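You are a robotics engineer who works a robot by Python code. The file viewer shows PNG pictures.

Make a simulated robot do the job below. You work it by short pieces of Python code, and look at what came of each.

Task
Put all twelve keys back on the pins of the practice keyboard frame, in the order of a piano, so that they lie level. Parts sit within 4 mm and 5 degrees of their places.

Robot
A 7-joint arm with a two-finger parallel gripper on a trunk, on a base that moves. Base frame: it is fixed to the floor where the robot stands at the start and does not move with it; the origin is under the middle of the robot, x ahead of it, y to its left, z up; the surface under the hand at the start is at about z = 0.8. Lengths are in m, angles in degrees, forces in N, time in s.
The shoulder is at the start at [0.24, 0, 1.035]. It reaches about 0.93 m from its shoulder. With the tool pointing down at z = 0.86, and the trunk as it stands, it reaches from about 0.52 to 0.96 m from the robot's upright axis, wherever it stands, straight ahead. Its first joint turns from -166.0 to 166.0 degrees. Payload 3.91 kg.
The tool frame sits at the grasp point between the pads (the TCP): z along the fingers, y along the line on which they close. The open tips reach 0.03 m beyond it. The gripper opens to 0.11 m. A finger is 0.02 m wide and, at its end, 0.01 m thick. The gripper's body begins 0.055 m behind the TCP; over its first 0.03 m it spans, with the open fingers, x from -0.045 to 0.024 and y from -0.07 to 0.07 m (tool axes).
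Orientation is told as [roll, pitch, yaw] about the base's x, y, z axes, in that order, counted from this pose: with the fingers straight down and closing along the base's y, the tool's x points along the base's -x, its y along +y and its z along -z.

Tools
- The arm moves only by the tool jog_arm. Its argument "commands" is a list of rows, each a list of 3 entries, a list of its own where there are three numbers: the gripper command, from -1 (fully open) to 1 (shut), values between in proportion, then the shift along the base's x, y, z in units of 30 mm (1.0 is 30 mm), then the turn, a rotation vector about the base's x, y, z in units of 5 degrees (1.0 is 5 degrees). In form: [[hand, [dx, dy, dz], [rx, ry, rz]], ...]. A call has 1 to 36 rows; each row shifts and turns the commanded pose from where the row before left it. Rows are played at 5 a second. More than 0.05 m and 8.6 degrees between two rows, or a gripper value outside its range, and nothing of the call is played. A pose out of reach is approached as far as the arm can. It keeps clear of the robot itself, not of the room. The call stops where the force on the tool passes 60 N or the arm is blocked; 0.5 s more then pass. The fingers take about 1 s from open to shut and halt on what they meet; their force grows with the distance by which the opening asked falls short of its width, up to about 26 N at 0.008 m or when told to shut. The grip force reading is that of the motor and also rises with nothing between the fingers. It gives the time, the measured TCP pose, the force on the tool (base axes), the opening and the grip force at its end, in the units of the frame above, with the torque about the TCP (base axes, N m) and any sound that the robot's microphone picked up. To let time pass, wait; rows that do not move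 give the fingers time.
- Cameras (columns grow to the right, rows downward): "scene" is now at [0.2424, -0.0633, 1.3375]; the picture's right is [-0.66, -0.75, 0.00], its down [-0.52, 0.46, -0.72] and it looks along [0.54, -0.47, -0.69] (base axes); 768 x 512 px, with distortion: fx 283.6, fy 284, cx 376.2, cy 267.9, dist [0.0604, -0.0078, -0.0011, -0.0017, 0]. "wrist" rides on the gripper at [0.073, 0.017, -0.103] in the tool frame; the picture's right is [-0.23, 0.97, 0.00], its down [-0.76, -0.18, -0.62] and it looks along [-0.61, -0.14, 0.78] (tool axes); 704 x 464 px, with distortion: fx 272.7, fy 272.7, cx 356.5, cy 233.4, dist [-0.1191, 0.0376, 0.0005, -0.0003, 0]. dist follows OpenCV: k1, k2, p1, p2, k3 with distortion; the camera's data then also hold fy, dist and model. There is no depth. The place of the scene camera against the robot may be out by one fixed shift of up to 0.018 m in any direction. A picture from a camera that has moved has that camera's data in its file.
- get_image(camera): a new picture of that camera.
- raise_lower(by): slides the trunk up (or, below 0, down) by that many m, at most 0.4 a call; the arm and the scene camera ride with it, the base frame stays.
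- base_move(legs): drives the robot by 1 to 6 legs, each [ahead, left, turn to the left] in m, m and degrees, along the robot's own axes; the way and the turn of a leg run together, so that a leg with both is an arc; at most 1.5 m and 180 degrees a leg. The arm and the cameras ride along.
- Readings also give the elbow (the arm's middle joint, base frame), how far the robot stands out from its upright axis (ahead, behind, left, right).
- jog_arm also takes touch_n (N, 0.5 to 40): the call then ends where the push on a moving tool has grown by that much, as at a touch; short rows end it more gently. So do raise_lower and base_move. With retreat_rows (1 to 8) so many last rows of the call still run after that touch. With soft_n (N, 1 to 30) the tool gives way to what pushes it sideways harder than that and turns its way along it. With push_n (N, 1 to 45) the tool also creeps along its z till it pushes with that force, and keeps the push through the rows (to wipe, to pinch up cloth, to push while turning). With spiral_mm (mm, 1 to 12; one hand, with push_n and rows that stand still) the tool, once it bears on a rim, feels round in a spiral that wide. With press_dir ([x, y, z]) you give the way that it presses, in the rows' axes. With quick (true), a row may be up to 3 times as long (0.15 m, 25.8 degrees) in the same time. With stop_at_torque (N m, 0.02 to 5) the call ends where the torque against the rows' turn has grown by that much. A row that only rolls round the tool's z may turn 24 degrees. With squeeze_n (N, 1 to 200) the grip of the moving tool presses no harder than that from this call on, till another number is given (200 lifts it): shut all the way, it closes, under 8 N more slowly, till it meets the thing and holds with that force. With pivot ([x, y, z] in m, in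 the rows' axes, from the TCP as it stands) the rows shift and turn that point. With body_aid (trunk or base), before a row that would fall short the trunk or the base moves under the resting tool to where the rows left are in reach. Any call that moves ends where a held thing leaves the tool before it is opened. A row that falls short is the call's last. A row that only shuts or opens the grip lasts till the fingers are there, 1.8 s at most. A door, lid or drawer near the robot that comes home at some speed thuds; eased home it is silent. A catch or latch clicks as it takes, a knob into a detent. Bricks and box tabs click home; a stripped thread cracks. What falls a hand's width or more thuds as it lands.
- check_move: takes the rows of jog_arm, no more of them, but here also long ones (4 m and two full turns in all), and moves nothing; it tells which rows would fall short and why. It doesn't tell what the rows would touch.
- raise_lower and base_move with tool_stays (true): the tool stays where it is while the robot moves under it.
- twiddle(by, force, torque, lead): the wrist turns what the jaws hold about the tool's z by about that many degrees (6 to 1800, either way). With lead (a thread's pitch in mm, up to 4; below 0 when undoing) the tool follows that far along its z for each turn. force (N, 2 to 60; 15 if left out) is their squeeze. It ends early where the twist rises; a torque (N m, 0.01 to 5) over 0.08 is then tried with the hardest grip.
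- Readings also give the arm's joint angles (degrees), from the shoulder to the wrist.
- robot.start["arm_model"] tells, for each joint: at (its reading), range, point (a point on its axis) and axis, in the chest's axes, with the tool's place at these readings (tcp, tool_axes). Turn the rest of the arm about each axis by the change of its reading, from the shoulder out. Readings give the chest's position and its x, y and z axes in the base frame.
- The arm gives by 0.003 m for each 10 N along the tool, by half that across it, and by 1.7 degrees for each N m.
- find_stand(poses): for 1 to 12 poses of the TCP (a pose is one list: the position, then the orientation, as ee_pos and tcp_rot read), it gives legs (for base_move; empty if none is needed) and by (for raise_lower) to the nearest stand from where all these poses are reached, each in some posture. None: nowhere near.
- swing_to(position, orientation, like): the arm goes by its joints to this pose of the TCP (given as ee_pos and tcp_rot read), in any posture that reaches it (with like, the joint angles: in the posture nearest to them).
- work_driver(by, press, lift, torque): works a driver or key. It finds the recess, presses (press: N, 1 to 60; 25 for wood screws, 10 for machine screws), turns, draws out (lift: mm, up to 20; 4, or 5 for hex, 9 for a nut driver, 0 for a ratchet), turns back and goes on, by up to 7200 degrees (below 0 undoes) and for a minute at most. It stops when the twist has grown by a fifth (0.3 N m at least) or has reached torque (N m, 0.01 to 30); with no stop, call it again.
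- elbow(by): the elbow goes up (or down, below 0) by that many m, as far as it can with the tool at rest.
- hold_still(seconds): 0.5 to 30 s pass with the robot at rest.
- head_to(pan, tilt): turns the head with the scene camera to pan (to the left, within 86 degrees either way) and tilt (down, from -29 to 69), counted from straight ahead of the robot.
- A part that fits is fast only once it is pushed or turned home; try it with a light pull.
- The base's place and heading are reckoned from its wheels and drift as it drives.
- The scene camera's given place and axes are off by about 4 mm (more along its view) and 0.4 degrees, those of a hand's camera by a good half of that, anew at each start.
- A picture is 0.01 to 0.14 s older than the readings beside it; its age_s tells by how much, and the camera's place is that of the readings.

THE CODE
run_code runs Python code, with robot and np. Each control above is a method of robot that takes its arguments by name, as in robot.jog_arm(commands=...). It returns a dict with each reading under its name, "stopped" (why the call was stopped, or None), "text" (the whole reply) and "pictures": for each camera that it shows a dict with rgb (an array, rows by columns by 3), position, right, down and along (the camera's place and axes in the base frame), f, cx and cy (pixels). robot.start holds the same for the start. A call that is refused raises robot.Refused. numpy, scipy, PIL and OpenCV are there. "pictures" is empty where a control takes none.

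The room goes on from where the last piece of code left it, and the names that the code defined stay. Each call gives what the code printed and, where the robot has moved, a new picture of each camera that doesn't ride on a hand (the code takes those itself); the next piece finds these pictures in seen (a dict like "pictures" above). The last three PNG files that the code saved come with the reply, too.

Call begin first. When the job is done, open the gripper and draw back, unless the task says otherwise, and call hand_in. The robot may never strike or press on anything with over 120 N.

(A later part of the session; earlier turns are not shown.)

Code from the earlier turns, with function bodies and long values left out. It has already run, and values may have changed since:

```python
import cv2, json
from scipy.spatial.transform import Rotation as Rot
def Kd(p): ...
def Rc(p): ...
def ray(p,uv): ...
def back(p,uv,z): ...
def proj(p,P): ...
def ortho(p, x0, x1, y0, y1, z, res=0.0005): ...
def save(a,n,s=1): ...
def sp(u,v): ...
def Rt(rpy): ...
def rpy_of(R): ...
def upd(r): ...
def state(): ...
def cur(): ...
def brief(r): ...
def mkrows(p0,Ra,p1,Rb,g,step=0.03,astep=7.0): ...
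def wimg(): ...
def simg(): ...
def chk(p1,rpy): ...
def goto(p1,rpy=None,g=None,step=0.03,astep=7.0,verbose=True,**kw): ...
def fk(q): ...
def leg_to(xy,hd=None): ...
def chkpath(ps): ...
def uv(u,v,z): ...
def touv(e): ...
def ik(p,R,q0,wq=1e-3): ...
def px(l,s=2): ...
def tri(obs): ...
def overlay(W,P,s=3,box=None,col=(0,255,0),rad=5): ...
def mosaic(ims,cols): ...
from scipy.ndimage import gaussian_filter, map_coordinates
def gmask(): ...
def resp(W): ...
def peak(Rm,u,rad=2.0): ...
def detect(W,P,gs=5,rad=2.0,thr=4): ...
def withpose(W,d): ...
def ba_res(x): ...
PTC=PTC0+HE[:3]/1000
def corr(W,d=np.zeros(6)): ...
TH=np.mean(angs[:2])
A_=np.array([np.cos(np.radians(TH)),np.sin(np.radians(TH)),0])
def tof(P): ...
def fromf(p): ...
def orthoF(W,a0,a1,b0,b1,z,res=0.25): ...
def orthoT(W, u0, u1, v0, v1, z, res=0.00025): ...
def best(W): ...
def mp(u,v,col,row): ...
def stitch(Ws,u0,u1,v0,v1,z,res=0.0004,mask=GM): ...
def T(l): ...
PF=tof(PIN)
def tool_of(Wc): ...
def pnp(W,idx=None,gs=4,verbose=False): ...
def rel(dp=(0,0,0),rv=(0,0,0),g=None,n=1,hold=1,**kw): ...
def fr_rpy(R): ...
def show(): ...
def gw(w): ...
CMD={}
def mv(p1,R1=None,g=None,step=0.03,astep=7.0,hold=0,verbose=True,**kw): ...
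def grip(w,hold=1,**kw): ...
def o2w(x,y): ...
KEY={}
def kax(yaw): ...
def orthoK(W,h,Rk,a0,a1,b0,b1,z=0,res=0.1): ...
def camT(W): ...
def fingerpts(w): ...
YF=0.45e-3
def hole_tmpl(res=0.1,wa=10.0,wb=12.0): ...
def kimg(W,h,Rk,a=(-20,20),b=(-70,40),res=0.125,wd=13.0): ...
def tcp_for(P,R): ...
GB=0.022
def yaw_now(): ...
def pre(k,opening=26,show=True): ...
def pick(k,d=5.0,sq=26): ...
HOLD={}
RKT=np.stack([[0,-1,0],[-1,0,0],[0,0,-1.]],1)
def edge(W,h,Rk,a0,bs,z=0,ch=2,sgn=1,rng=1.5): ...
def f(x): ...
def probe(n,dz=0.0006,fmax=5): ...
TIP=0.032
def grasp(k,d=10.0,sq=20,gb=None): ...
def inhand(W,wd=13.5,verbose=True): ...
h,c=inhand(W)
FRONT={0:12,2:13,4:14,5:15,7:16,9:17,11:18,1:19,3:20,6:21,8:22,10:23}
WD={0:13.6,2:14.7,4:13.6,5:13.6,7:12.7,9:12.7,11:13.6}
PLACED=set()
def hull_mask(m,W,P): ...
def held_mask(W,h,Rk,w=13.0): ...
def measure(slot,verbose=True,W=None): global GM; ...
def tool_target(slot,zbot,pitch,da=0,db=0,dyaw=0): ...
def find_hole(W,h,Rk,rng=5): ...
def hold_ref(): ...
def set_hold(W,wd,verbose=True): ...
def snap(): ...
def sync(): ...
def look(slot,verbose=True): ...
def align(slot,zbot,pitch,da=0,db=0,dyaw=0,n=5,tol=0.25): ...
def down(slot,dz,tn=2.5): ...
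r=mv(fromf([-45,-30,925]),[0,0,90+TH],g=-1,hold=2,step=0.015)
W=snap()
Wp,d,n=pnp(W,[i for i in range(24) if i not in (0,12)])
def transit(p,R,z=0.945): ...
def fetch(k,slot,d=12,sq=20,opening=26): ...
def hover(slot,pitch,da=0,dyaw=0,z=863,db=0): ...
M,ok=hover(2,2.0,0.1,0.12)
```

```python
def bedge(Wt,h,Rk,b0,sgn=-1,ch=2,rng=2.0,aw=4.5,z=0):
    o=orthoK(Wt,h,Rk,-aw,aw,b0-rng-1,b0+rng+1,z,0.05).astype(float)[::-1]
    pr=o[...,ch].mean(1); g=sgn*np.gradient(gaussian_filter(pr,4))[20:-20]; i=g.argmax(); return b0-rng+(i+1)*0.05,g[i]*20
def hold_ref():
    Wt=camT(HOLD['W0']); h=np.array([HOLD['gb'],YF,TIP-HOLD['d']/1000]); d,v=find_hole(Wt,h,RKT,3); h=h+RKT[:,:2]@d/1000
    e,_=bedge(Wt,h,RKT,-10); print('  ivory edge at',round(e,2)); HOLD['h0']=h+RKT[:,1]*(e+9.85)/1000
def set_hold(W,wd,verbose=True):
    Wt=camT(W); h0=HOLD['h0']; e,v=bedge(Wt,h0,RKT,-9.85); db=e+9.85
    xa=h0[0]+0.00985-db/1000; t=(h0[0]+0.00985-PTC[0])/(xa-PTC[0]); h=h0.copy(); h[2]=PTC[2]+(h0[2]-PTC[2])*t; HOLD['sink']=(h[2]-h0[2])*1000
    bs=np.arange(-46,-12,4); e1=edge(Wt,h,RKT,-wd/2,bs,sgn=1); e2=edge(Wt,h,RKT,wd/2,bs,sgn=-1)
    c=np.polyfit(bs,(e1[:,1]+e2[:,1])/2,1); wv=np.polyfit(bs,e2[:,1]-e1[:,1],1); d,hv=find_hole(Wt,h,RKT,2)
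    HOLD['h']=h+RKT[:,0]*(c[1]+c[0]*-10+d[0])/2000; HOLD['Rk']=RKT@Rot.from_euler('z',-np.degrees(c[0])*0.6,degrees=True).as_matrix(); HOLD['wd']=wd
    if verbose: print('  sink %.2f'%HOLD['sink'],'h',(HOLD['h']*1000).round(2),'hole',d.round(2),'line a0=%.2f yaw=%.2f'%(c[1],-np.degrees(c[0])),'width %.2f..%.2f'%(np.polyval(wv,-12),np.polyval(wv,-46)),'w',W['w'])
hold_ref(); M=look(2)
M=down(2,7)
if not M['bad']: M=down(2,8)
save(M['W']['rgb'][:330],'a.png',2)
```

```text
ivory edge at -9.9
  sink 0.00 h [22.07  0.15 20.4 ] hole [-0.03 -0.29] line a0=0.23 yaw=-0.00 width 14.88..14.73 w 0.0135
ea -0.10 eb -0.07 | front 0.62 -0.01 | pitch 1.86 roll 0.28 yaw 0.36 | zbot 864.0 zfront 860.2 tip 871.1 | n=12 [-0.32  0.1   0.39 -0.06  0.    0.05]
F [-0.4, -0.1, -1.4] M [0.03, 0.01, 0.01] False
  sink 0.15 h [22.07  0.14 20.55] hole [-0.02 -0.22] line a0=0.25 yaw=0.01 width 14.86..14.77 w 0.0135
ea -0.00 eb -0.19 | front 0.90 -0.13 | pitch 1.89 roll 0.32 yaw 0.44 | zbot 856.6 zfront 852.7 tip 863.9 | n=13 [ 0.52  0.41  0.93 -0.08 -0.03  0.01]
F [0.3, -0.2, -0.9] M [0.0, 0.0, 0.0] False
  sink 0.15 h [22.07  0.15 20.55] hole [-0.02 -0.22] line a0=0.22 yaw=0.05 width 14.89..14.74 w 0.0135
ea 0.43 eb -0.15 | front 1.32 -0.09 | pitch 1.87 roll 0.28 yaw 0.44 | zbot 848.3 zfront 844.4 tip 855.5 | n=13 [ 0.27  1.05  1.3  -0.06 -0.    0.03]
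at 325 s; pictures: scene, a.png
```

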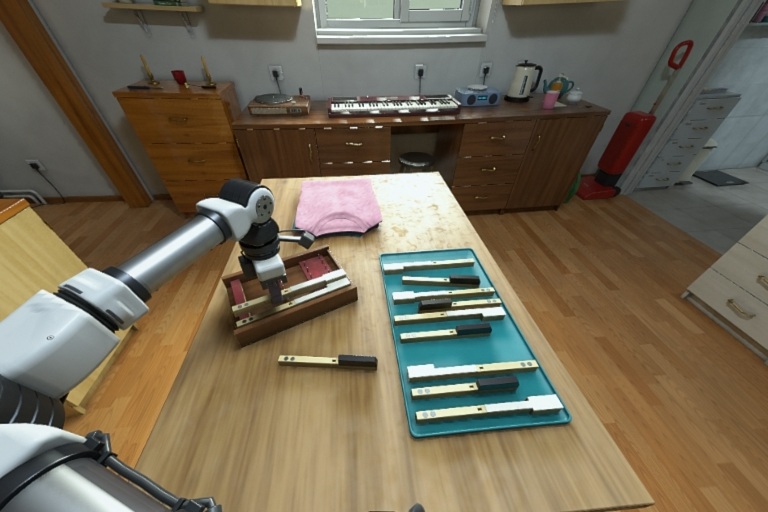

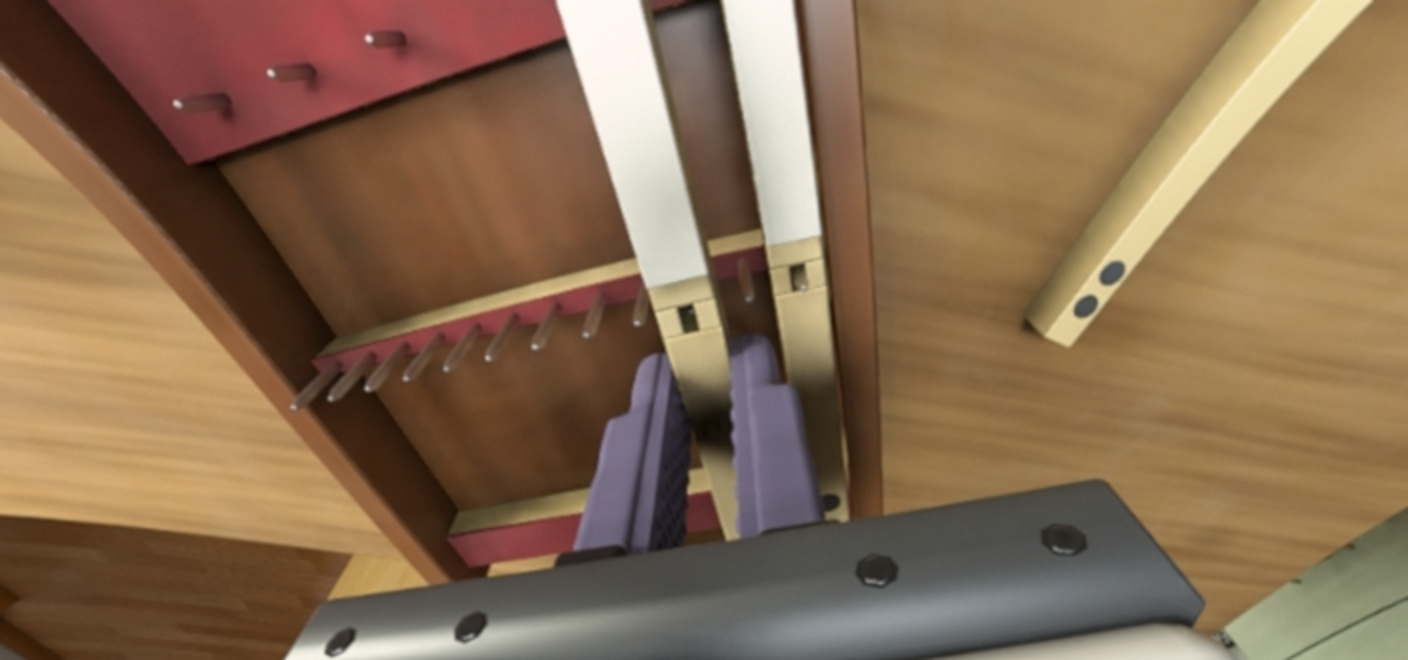

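```python
def trim(slot,M,tol=0.4,n=5,da=0,df=0):
    L=-PF[FRONT[slot],1]
    for i in range(n):
        ea=M['ea']-da; ef=M['ef']-df
        if abs(ea)<tol*0.85 and abs(ef)<tol: return M,True
        ey=np.degrees((ef-ea)/L); cy=0
        if abs(ef-ea)>0.3: cy=-np.sign(ey)*max(0.04,abs(ey)-0.28)
        ca=-ea*0.7 if abs(ea)>0.2 else 0
        Rz=Rot.from_euler('z',cy,degrees=True).as_matrix(); H=fromf(M['H'])
        r=mv(H+Rz@(CMD['p']-H)+A_*ca/1000,Rz@CMD['R'],hold=2,verbose=False); print('trim',round(ca,2),round(cy,2),'F',r['contact_force'],'M',r['moment'])
        M=look(slot)
    return M,abs(M['ea']-da)<tol*1.3 and abs(M['ef']-df)<tol*1.5
M,ok=trim(2,M); print(ok)
if ok:
    M=down(2,7)
    if not M['bad']: M=down(2,4)
    if not M['bad']: M=down(2,3.5)
save(M['W']['rgb'][:330],'a.png',2)
```

```text
trim -0.3 -0.15 F [0.1, -0.9, -0.6] M [-0.01, -0.04, 0.02]
  sink 0.15 h [22.07  0.14 20.55] hole [-0.04 -0.22] line a0=0.26 yaw=-0.01 width 14.87..14.75 w 0.0135
ea -0.29 eb 0.26 | front -0.40 0.32 | pitch 1.87 roll 0.27 yaw -0.05 | zbot 849.3 zfront 845.4 tip 856.5 | n=13 [-0.39 -0.47  0.13 -0.08  0.01 -0.  ]
True
F [-0.3, 0.6, -0.9] M [0.0, 0.01, 0.03] False
  sink 0.15 h [22.07  0.16 20.55] hole [-0.04 -0.22] line a0=0.23 yaw=0.01 width 14.90..14.76 w 0.0135
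ea -0.28 eb 0.19 | front -0.33 0.25 | pitch 1.77 roll 0.28 yaw -0.02 | zbot 841.9 zfront 838.3 tip 849.1 | n=13 [-0.12  0.2  -0.44 -0.11  0.    0.05]
F [0.2, -1.0, -1.3] M [0.01, 0.01, -0.03] False
  sink 0.15 h [22.07  0.18 20.55] hole [-0.07 -0.22] line a0=0.23 yaw=-0.01 width 14.90..14.75 w 0.0135
ea -0.19 eb 0.28 | front -0.34 0.34 | pitch 1.90 roll 0.26 yaw -0.07 | zbot 837.9 zfront 834.0 tip 845.1 | n=13 [ 0.59  1.12  1.17 -0.13 -0.    0.09]
F [0.2, 0.0, 0.3] M [-0.03, 0.03, -0.01] False
  sink 0.15 h [22.07  0.18 20.55] hole [-0.1  -0.25] line a0=0.25 yaw=-0.02 width 14.87..14.73 w 0.0135
ea -0.10 eb 0.32 | front -0.30 0.38 | pitch 1.85 roll 0.33 yaw -0.09 | zbot 834.4 zfront 830.6 tip 841.6 | n=13 [-0.69  0.2   0.95 -0.07 -0.02  0.05]
at 330 s; pictures: scene, a.png
```

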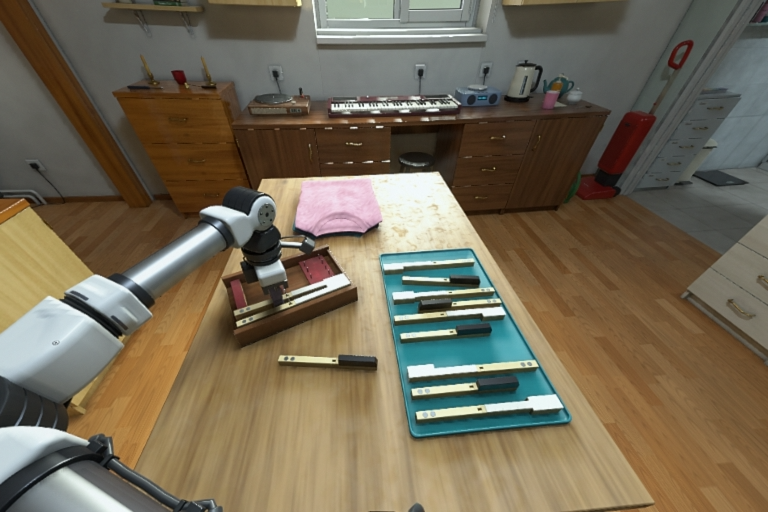

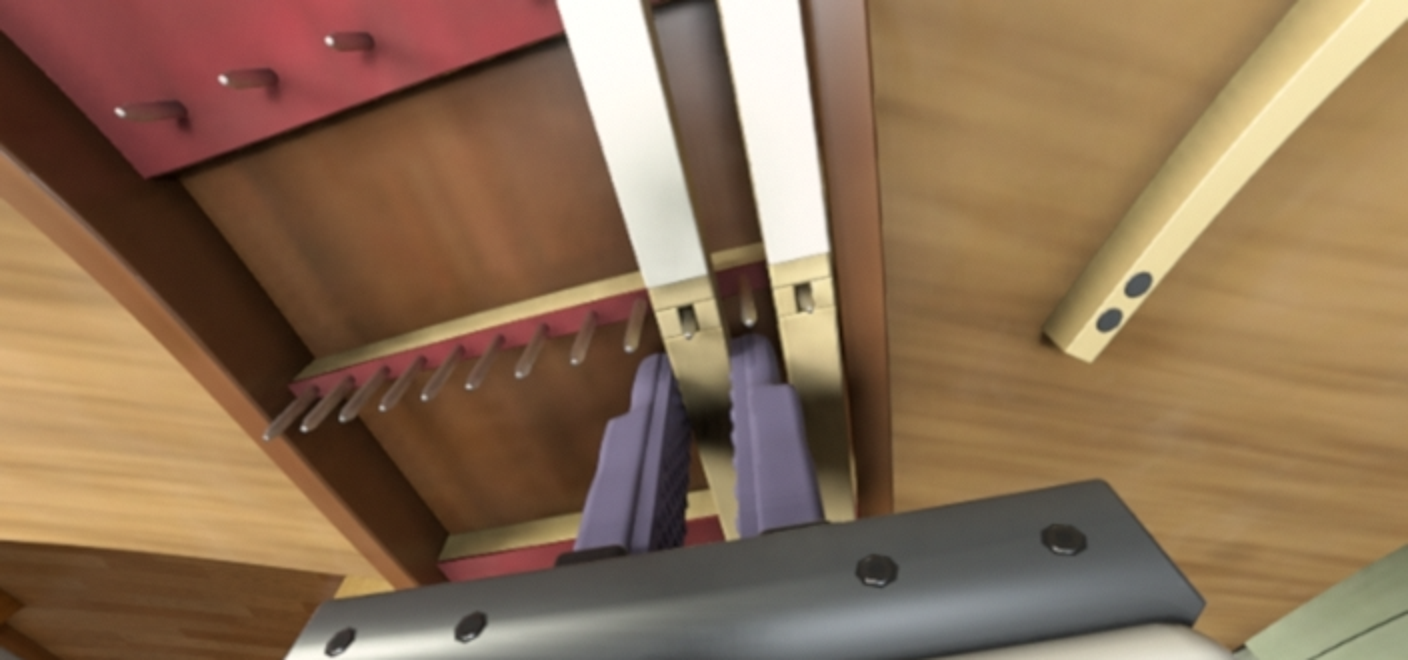

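```python
def release(slot,w):
    r=grip(w,hold=3); print(brief(r)); W=snap()
    r=mv(CMD['p']+[0,0,0.016],step=0.004,verbose=False); print('up F',r['contact_force']); PLACED.add(slot); return W
def freeidx(): return [i for i in range(24) if i not in [FRONT[s] for s in PLACED] and i not in PLACED]
def inspect(a,b=-55,z=925,zt=852.5,name='b.png'):
    mv(np.r_[CMD['p'][:2],max(CMD['p'][2],0.91)],verbose=False,step=0.015)
    r=mv(fromf([a,b,z]),[0,0,90+TH],g=-1,hold=3,step=0.02,verbose=False)
    W=snap(); Wp,d,n=pnp(W,freeidx()); print('pnp',d,n); CMD['p'],CMD['R']=tool_of(Wp)
    o=orthoF(Wp,-100,100,-155,25,zt,0.15).copy()
    for s_ in range(12):
        for b_ in (20,-150): x_=int((PF[s_,0]+100)/0.15); y_=int((25-b_)/0.15); cv2.line(o,(x_,y_-20),(x_,y_+20),(255,0,0),1)
    save(o,name); return Wp
M=down(2,1.2)
Wrel=release(2,18)
Wi=inspect(-40); save(Wi['rgb'],'a.png',2)
```

```text
F [-0.2, 1.8, 2.1] M [-0.05, -0.01, -0.03] False
  sink 0.15 h [22.07  0.18 20.55] hole [-0.1  -0.24] line a0=0.25 yaw=-0.03 width 14.85..14.76 w 0.0135
ea -0.10 eb 0.28 | front -0.30 0.33 | pitch 1.71 roll 0.30 yaw -0.09 | zbot 834.3 zfront 830.8 tip 841.5 | n=13 [-0.62  0.29  1.02 -0.11 -0.01  0.05]
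t=331.8 pos=[0.7517, -0.2288, 0.8728] rot=[0.2, -1.8, 96.9] F=[-0.4, 0.9, -0.5] M=[0.01, 0.02, 0.0] w=0.0176 ff=0.1 stop=None
up F [0.4, -0.3, -0.1]
pnp [0.1708 0.3765 0.512  0.0046 0.0013 0.0203] 18
at 336 s; pictures: scene, b.png, a.png
```

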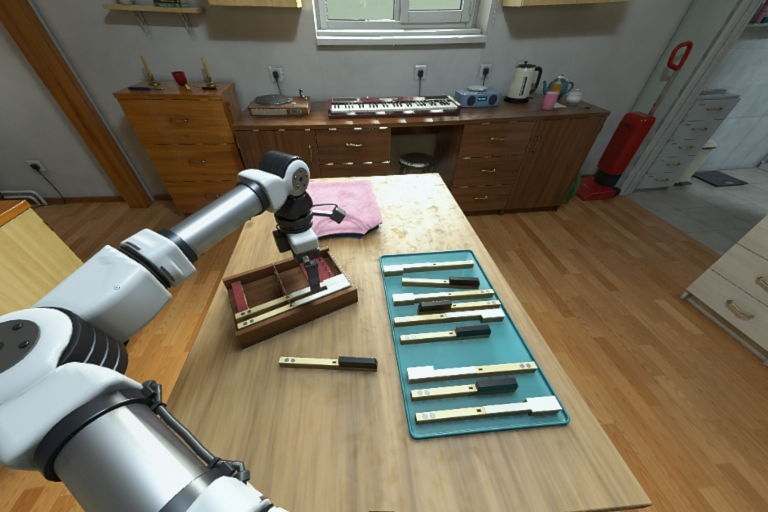

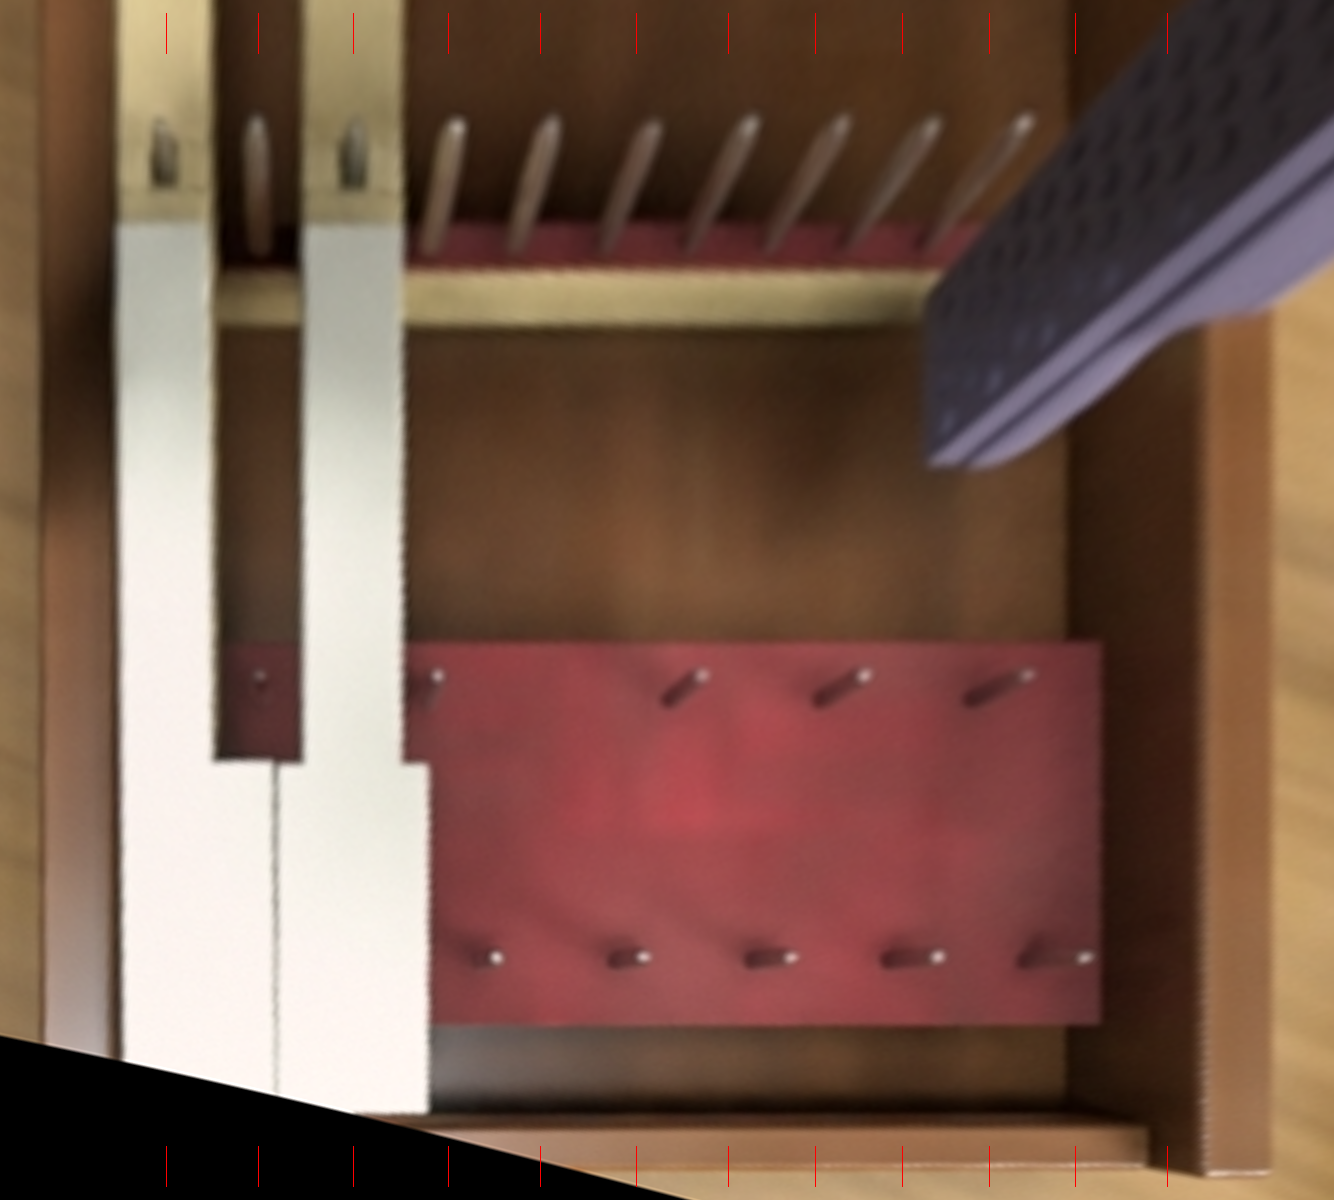

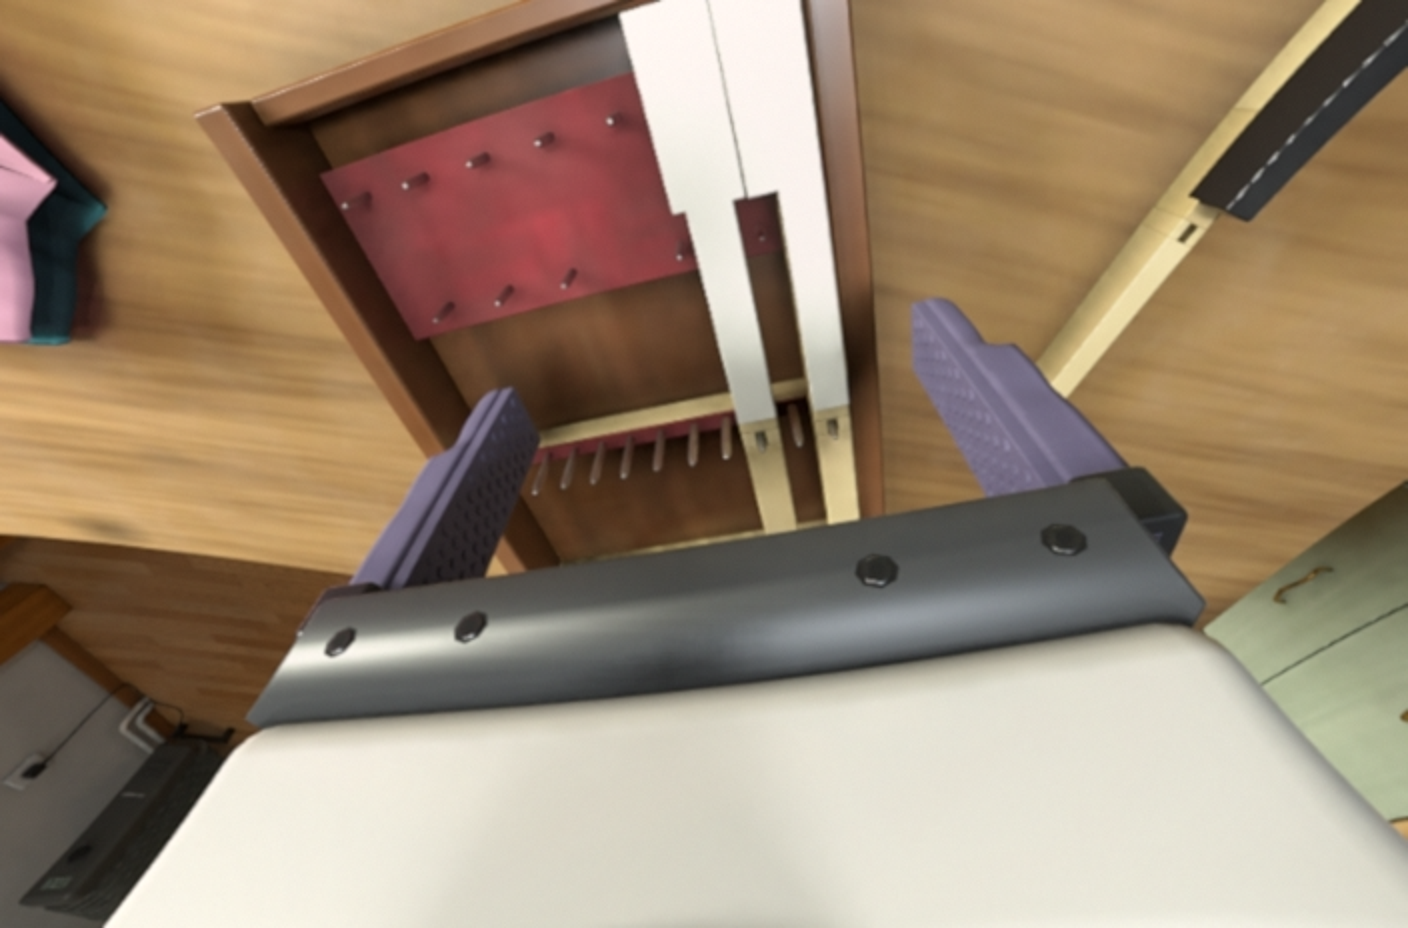

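```python
GBK=-0.024
def pre(k,opening=26,show=True,gb=None,hgt=0.05):
    gb=GB if gb is None else gb
    K=KEY[k]; Rk=kax(K['yaw']); Rg=Rt([0,0,K['yaw']]); P=tcp_for(K['h']+Rk[:,1]*gb,Rg)
    r=mv(P+[0,0,0.09],Rg,g=gw(opening),verbose=False)
    if r['bad']: raise RuntimeError('approach')
    r=mv(P+[0,0,hgt],hold=3,verbose=False)
    W=snap(); Wc=best(W); d,v=find_hole(Wc,K['h'],Rk,6); print('hole',d.round(2),round(v,3),'q',W['q'])
    if show: save(kimg(Wc,K['h']+Rk[:,:2]@d/1000,Rk,(-35,35),(-100,40)),'pre.png')
    if v<0.8: raise RuntimeError('hole not found')
    K['h']=K['h']+Rk[:,:2]@d/1000; pt,Rtl=tool_of(Wc); K['off']=CMD['p']-pt; K['W']=Wc
    K['roff']=Rot.from_matrix(CMD['R']@Rtl.T).as_rotvec(degrees=True); print('off',(K['off']*1000).round(2),K['roff'].round(2))
K=KEY[10]; K['h'][2]=0.8172; K['yaw']=64.6
transit(K['h'],Rt([0,0,K['yaw']])); pre(10,30,gb=GBK,hgt=0.06)
grasp(10,-2.0,22,gb=GBK); HOLD['black']=True
r=mv(CMD['p']+[0,0,0.006],step=0.002,hold=1); W=snap()
h=np.array([GBK,YF,TIP-HOLD['d']/1000])
print(find_hole(camT(HOLD['W0']),h,RKT,3),find_hole(camT(W),h,RKT,3))
save(W['rgb'][:330],'a.png',2)
save(mosaic([kimg(camT(X),h-[0,0,dz],RKT,(-20,20),(-100,30),0.125,12.3) for X in (HOLD['W0'],W) for dz in (0,0.012)],4),'b.png')
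```

```text
hole [ 6. -6.] 0.457 q [-73.3  94.5  84.  134.9  82.5  91.1  36.4]
Traceback (most recent call last):
  File "code49", line 15, in <module>
    transit(K['h'],Rt([0,0,K['yaw']])); pre(10,30,gb=GBK,hgt=0.06)
                                        ~~~^^^^^^^^^^^^^^^^^^^^^^^
  File "code49", line 11, in pre
    if v<0.8: raise RuntimeError('hole not found')
              ^^^^^^^^^^^^^^^^^^^^^^^^^^^^^^^^^^^^
RuntimeError: hole not found
at 341 s; pictures: scene, pre.png
```

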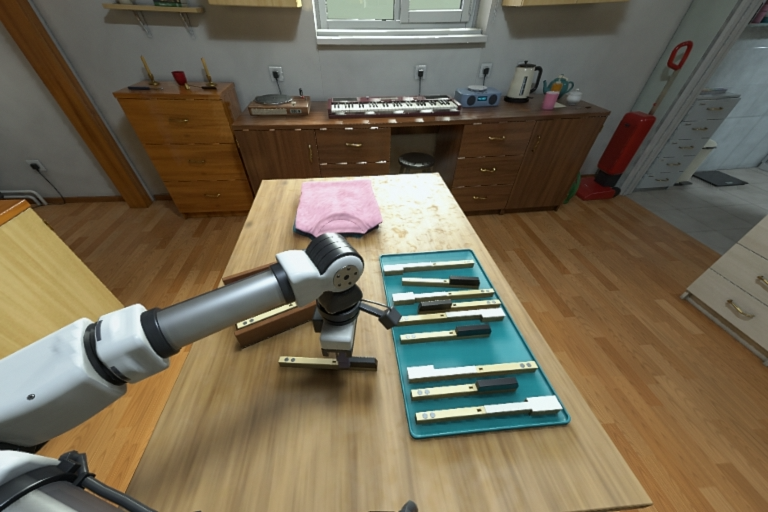

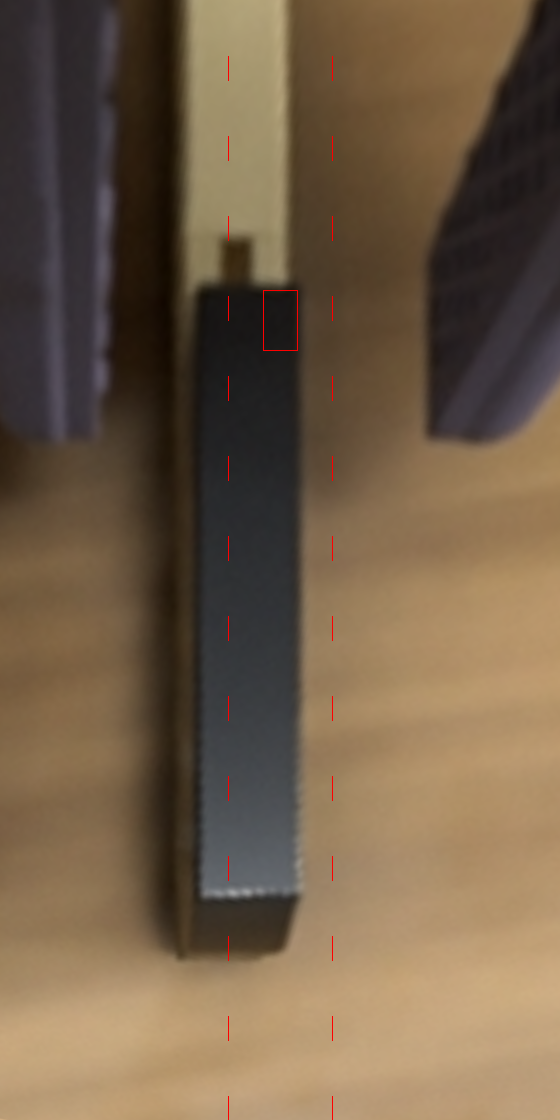

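```python
pre(10,30,hgt=0.06)
K=KEY[10]; Rk=kax(K['yaw']); Wa=K['W']
mv(CMD['p']+Rk[:,1]*(GBK-GB),hold=3,verbose=False); Wb=best(snap()); K['off']=0.5*(K['off']+CMD['p']-tool_of(Wb)[0])
grasp(10,-2.0,22,gb=GBK); HOLD['black']=True
r=mv(CMD['p']+[0,0,0.006],step=0.002,hold=1); W=snap()
h=np.array([GBK,YF,TIP-HOLD['d']/1000])
save(W['rgb'][:330],'a.png',2)
save(mosaic([kimg(camT(X),h-[0,0,dz],RKT,(-20,20),(-100,30),0.125,12.3) for X in (HOLD['W0'],W) for dz in (0,0.012)],4),'b.png')
```

```text
hole [0.06 1.13] 0.971 q [-79.5  93.8  84.  132.3  83.   91.8  45.2]
off [-0.02 -0.63  0.44] [ 0.1  -0.07  0.21]
t=347.5 pos=[0.5703, -0.3291, 0.8525] rot=[0.0, 0.3, 65.0] F=[1.0, -1.4, 0.0] M=[0.03, -0.05, 0.01] w=0.0114 ff=21.4 stop=None
depth -2.5 [ 0.0638  0.1704 65.0003]
t=348.6 pos=[0.57, -0.329, 0.8573] rot=[-0.1, 0.3, 65.1] F=[0.6, 0.7, -0.9] M=[-0.01, 0.02, -0.02] w=0.0114 ff=20.9 stop=None
at 349 s; pictures: scene, pre.png, a.png, b.png
```

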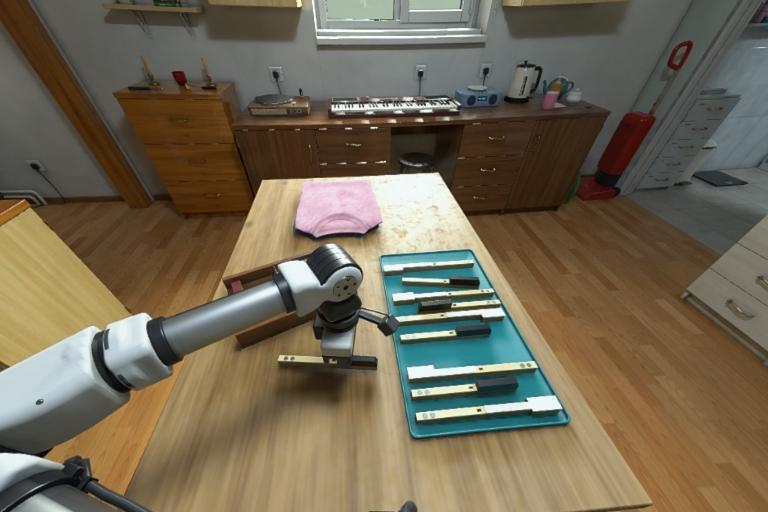

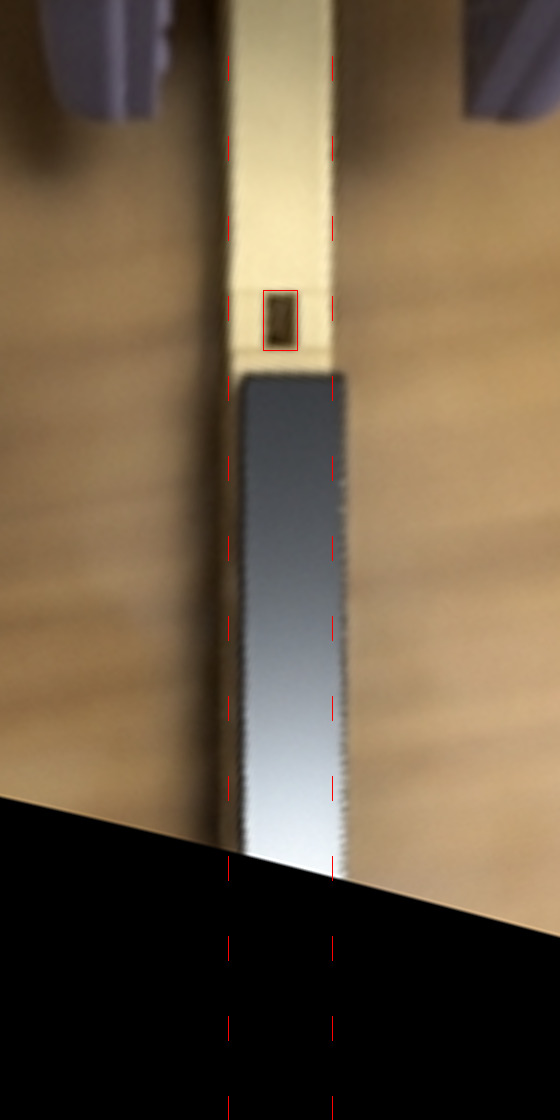

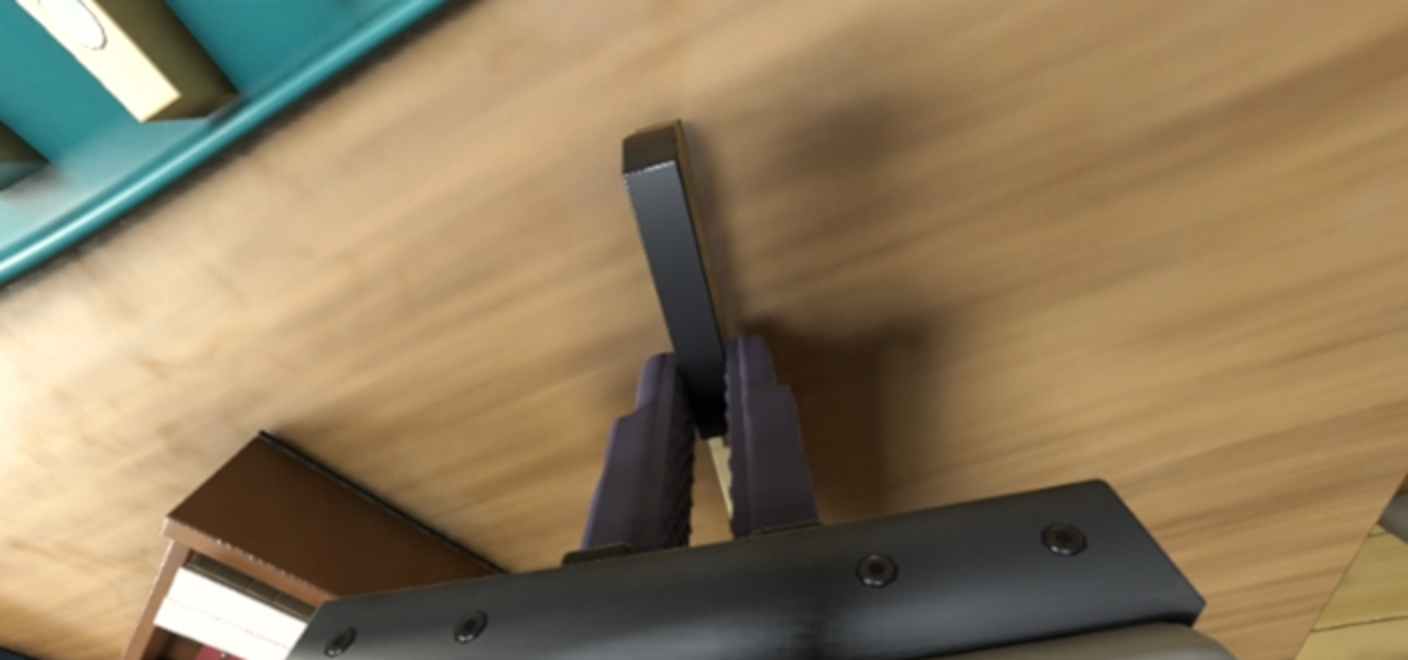

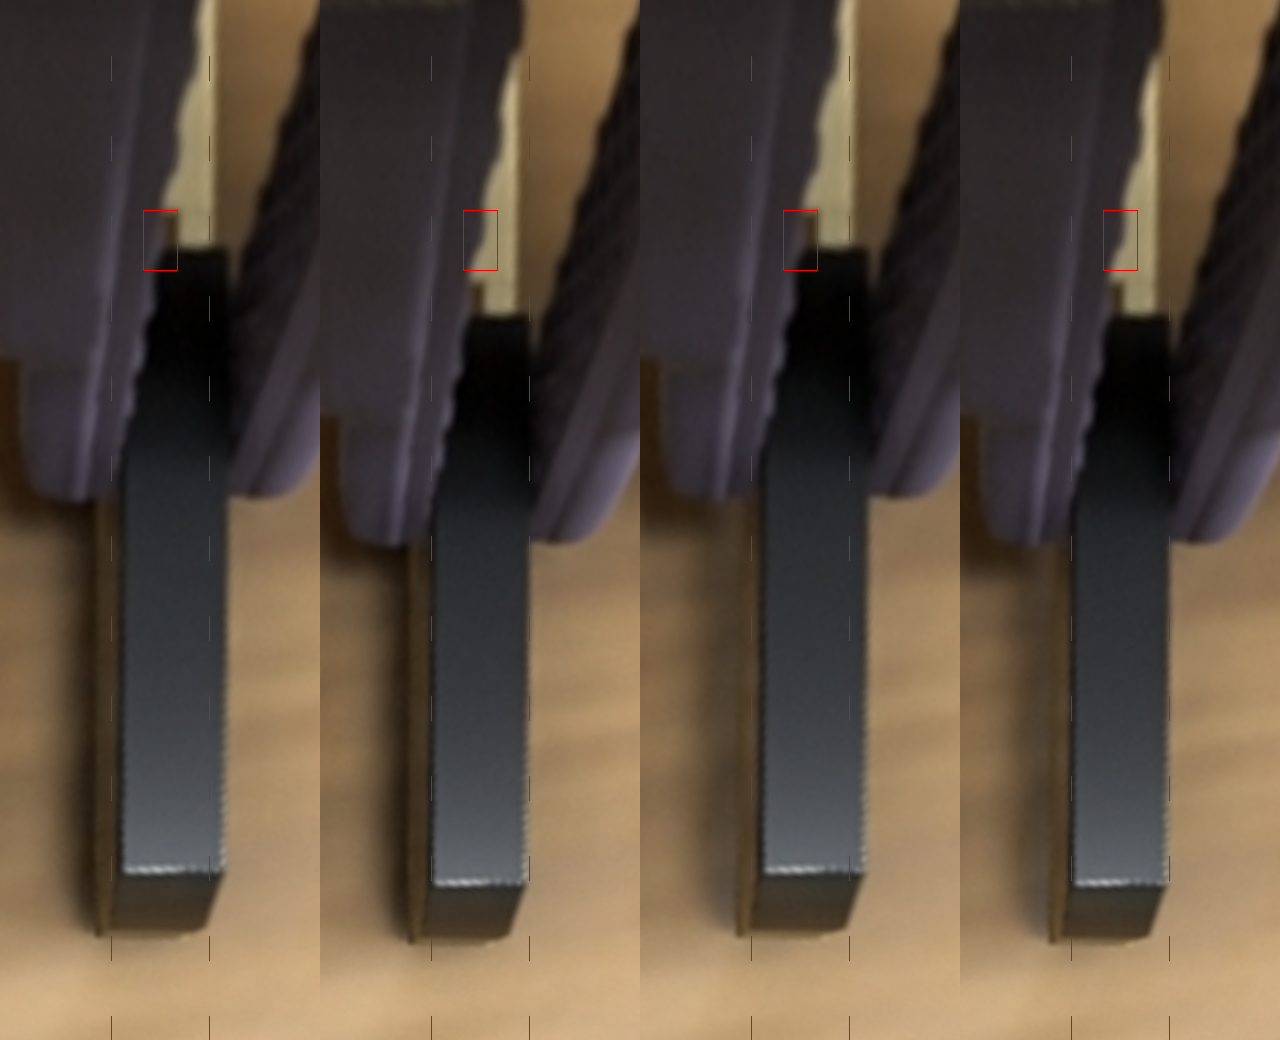

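```python
set_hold_white=set_hold
def hold_black():
    HOLD['black']=True; HOLD['wd']=12.3; Wt=camT(HOLD['W0']); h=np.array([GBK,0.2e-3,TIP-HOLD['d']/1000])
    ef,v=bedge(Wt,h,RKT,-80.3,sgn=1,ch=2,rng=3,z=12); eb,v2=bedge(Wt,h+RKT[:,0]*0.0035,RKT,-9.5,sgn=1,ch=0,rng=3,z=12,aw=1.0)
    print('  black front %.2f (%.0f) back %.2f (%.0f)'%(ef,v,eb,v2)); HOLD['ref']=(ef,eb); HOLD['h0']=h; 
    HOLD['h']=h+RKT[:,1]*np.clip(eb+9.2,-1.5,1.5)/1000; HOLD['Rk']=RKT.copy()
def set_hold(W,wd,verbose=True):
    if not HOLD.get('black'): return set_hold_white(W,wd,verbose)
    Wt=camT(W); h=HOLD['h0']
    ef,v=bedge(Wt,h,RKT,-80.3,sgn=1,ch=2,rng=3,z=12); eb,v2=bedge(Wt,h+RKT[:,0]*0.0035,RKT,-9.5,sgn=1,ch=0,rng=3,z=12,aw=1.0)
    bs=np.arange(-74,-40,4); e2=edge(Wt,h,RKT,5.9,bs,z=12,ch=0,sgn=1); c=np.polyfit(bs,e2[:,1],1)
    if verbose: print('  black front %.2f (%.0f) back %.2f (%.0f) far edge %.2f..%.2f (%.0f)'%(ef,v,eb,v2,np.polyval(c,-40),np.polyval(c,-76),e2[:,2].mean()),'w',W['w'])
hold_black(); set_hold(HOLD['W0'],0); set_hold(snap(),0)
r=mv(CMD['p']+[0,0,0.03],step=0.008,verbose=False)
M,ok=hover(1,2.5,0,0,db=0.4)
save(M['W']['rgb'][:330],'a.png',2); save(simg()['rgb'][200:360,200:400],'b.png',5)
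```

```text
black front -80.65 (121) back -9.15 (82)
  black front -80.65 (121) back -9.15 (82) far edge 6.01..5.27 (79) w 0.0114
  black front -80.65 (118) back -9.10 (81) far edge 6.01..5.36 (81) w 0.0114
  black front -80.60 (16) back -9.20 (102) far edge 5.91..5.75 (163) w 0.0114
ea -0.31 eb -0.43 | front -0.33 -0.36 | pitch 2.42 roll 0.24 yaw -0.01 | zbot 868.4 zfront 865.3 tip 887.9 | n=16 [ 0.21 -0.36  0.43 -0.05 -0.03 -0.02]
  black front -80.60 (15) back -9.20 (98) far edge 5.90..5.77 (154) w 0.0114
ea 0.20 eb 0.46 | front 0.13 0.52 | pitch 2.41 roll 0.13 yaw -0.05 | zbot 862.5 zfront 859.4 tip 881.9 | n=16 [ 0.85  0.08  0.1  -0.06 -0.01  0.01]
aligned True
at 356 s; pictures: scene, a.png, b.png
```

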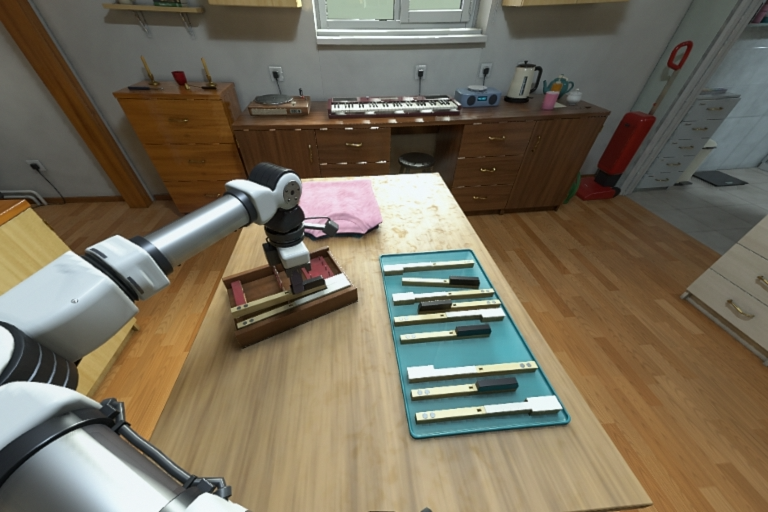

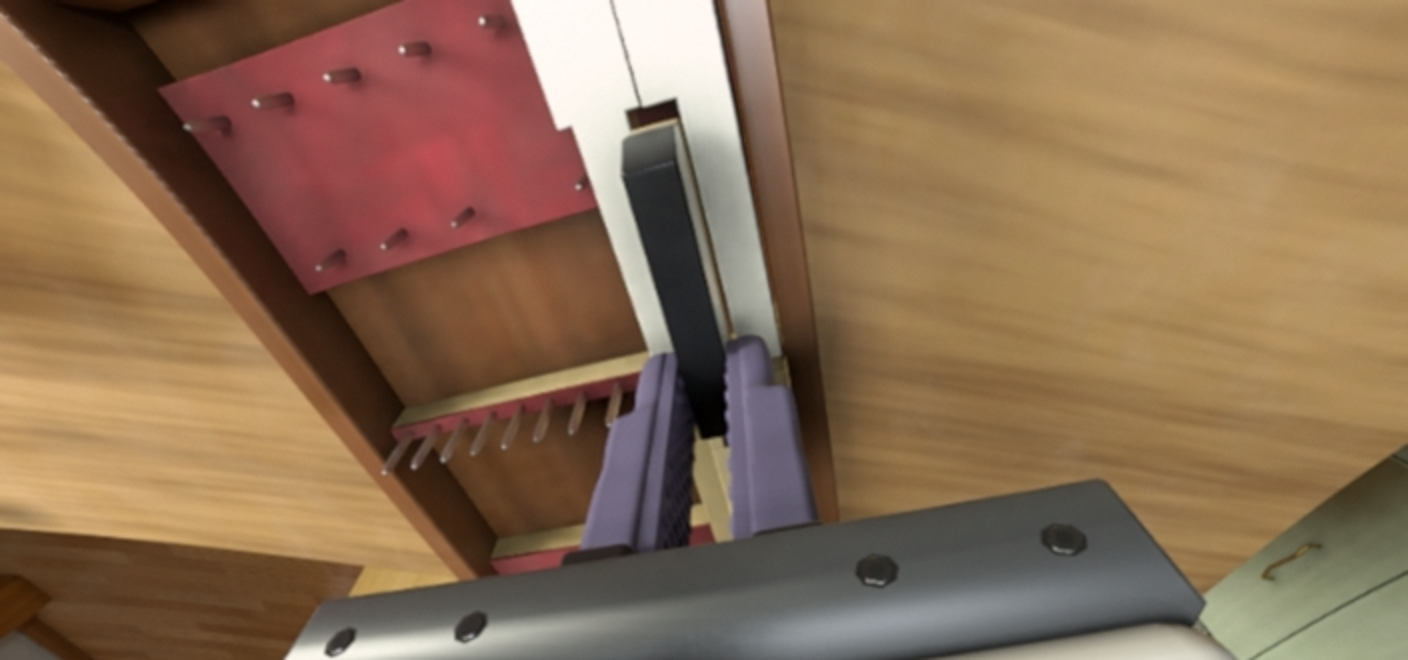

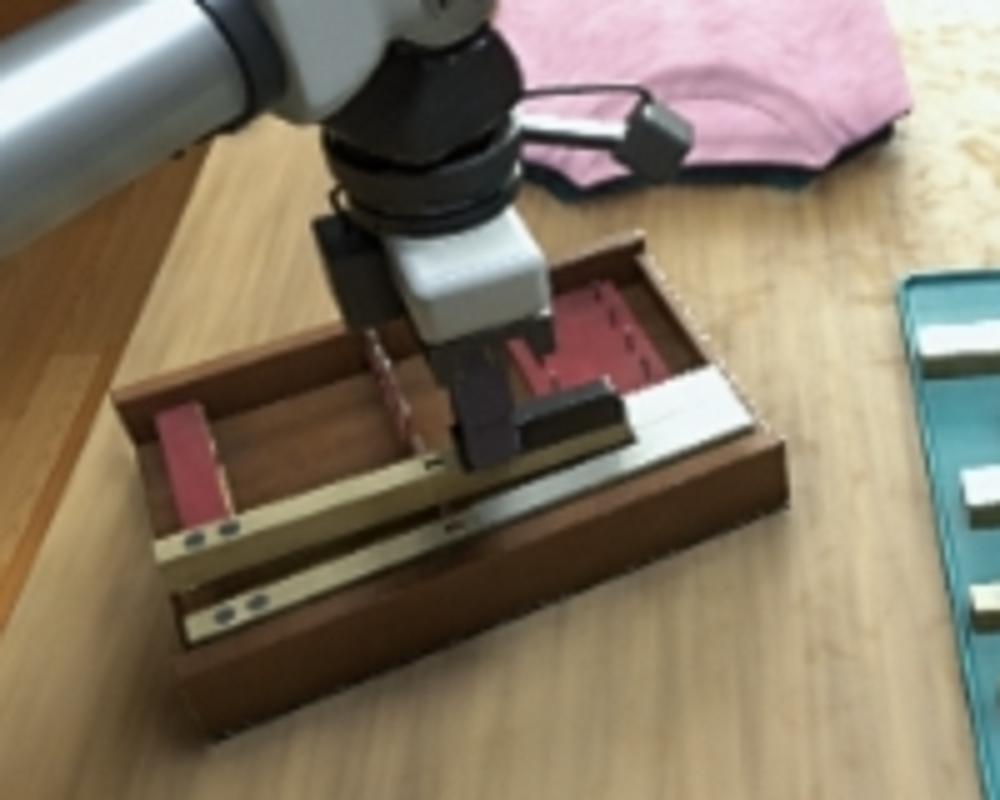

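```python
def lower(slot,M,zs,tol=0.4):
    for z in zs:
        M=down(slot,M['zb']-z)
        if M['bad'] or M['zb']>z+1.5: print('STOPPED at',M['zb']); return M,False
        if M['zf']>840.5:
            M,ok=trim(slot,M,tol)
            if not ok: print('NOT TRIMMED'); return M,False
    return M,True
M,ok=lower(1,M,[857,851,845.5,840,836]); print(ok)
save(M['W']['rgb'][:330],'a.png',2); save(simg()['rgb'][200:360,200:400],'b.png',5)
```

```text
F [-0.2, -0.1, -0.6] M [-0.02, 0.0, 0.02] False
  black front -80.60 (15) back -9.20 (104) far edge 5.90..5.79 (164) w 0.0114
ea 0.47 eb 0.47 | front 0.33 0.53 | pitch 2.30 roll 0.24 yaw -0.11 | zbot 857.6 zfront 854.7 tip 877.1 | n=16 [ 0.5  -0.02  0.74 -0.02 -0.02 -0.01]
trim -0.33 0 F [0.4, 0.0, -0.4] M [-0.05, -0.06, 0.01]
  black front -80.60 (14) back -9.20 (94) far edge 5.90..5.79 (146) w 0.0114
ea -0.14 eb 1.00 | front -0.32 1.06 | pitch 2.27 roll 0.12 yaw -0.14 | zbot 857.3 zfront 854.4 tip 876.8 | n=16 [ 0.13 -0.78 -0.5  -0.05 -0.01  0.06]
F [-0.5, 0.1, -0.8] M [-0.01, 0.0, 0.01] False
  black front -80.60 (14) back -9.20 (102) far edge 5.91..5.79 (153) w 0.0114
ea -0.08 eb 1.03 | front -0.20 1.10 | pitch 2.38 roll 0.13 yaw -0.09 | zbot 850.9 zfront 847.8 tip 870.3 | n=16 [-0.04  0.66 -0.33 -0.03 -0.01  0.09]
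F [0.4, -0.1, -0.2] M [-0.02, 0.04, 0.01] False
  black front -80.60 (12) back -9.20 (110) far edge 5.92..5.82 (161) w 0.0114
ea 0.05 eb 0.99 | front -0.06 1.05 | pitch 2.33 roll 0.16 yaw -0.08 | zbot 845.7 zfront 842.7 tip 865.2 | n=16 [-0.04 -0.23  0.01 -0.06  0.01  0.07]
F [0.2, 0.0, -0.4] M [-0.02, 0.0, -0.01] False
  black front -80.60 (13) back -9.20 (91) far edge 5.92..5.85 (146) w 0.0114
ea 0.19 eb 0.85 | front 0.07 0.91 | pitch 2.30 roll 0.11 yaw -0.09 | zbot 840.5 zfront 837.6 tip 860.0 | n=16 [ 0.15  0.33  0.34 -0.03 -0.02  0.07]
F [0.2, 0.7, -1.1] M [-0.03, -0.02, 0.03] False
  black front -80.60 (15) back -9.15 (76) far edge 5.95..5.84 (147) w 0.0114
ea 0.08 eb 0.10 | front 0.05 0.16 | pitch 2.27 roll 0.11 yaw -0.03 | zbot 835.5 zfront 832.6 tip 855.1 | n=16 [ 0.27  0.29  0.16 -0.01 -0.01  0.05]
True
at 364 s; pictures: scene, a.png, b.png
```

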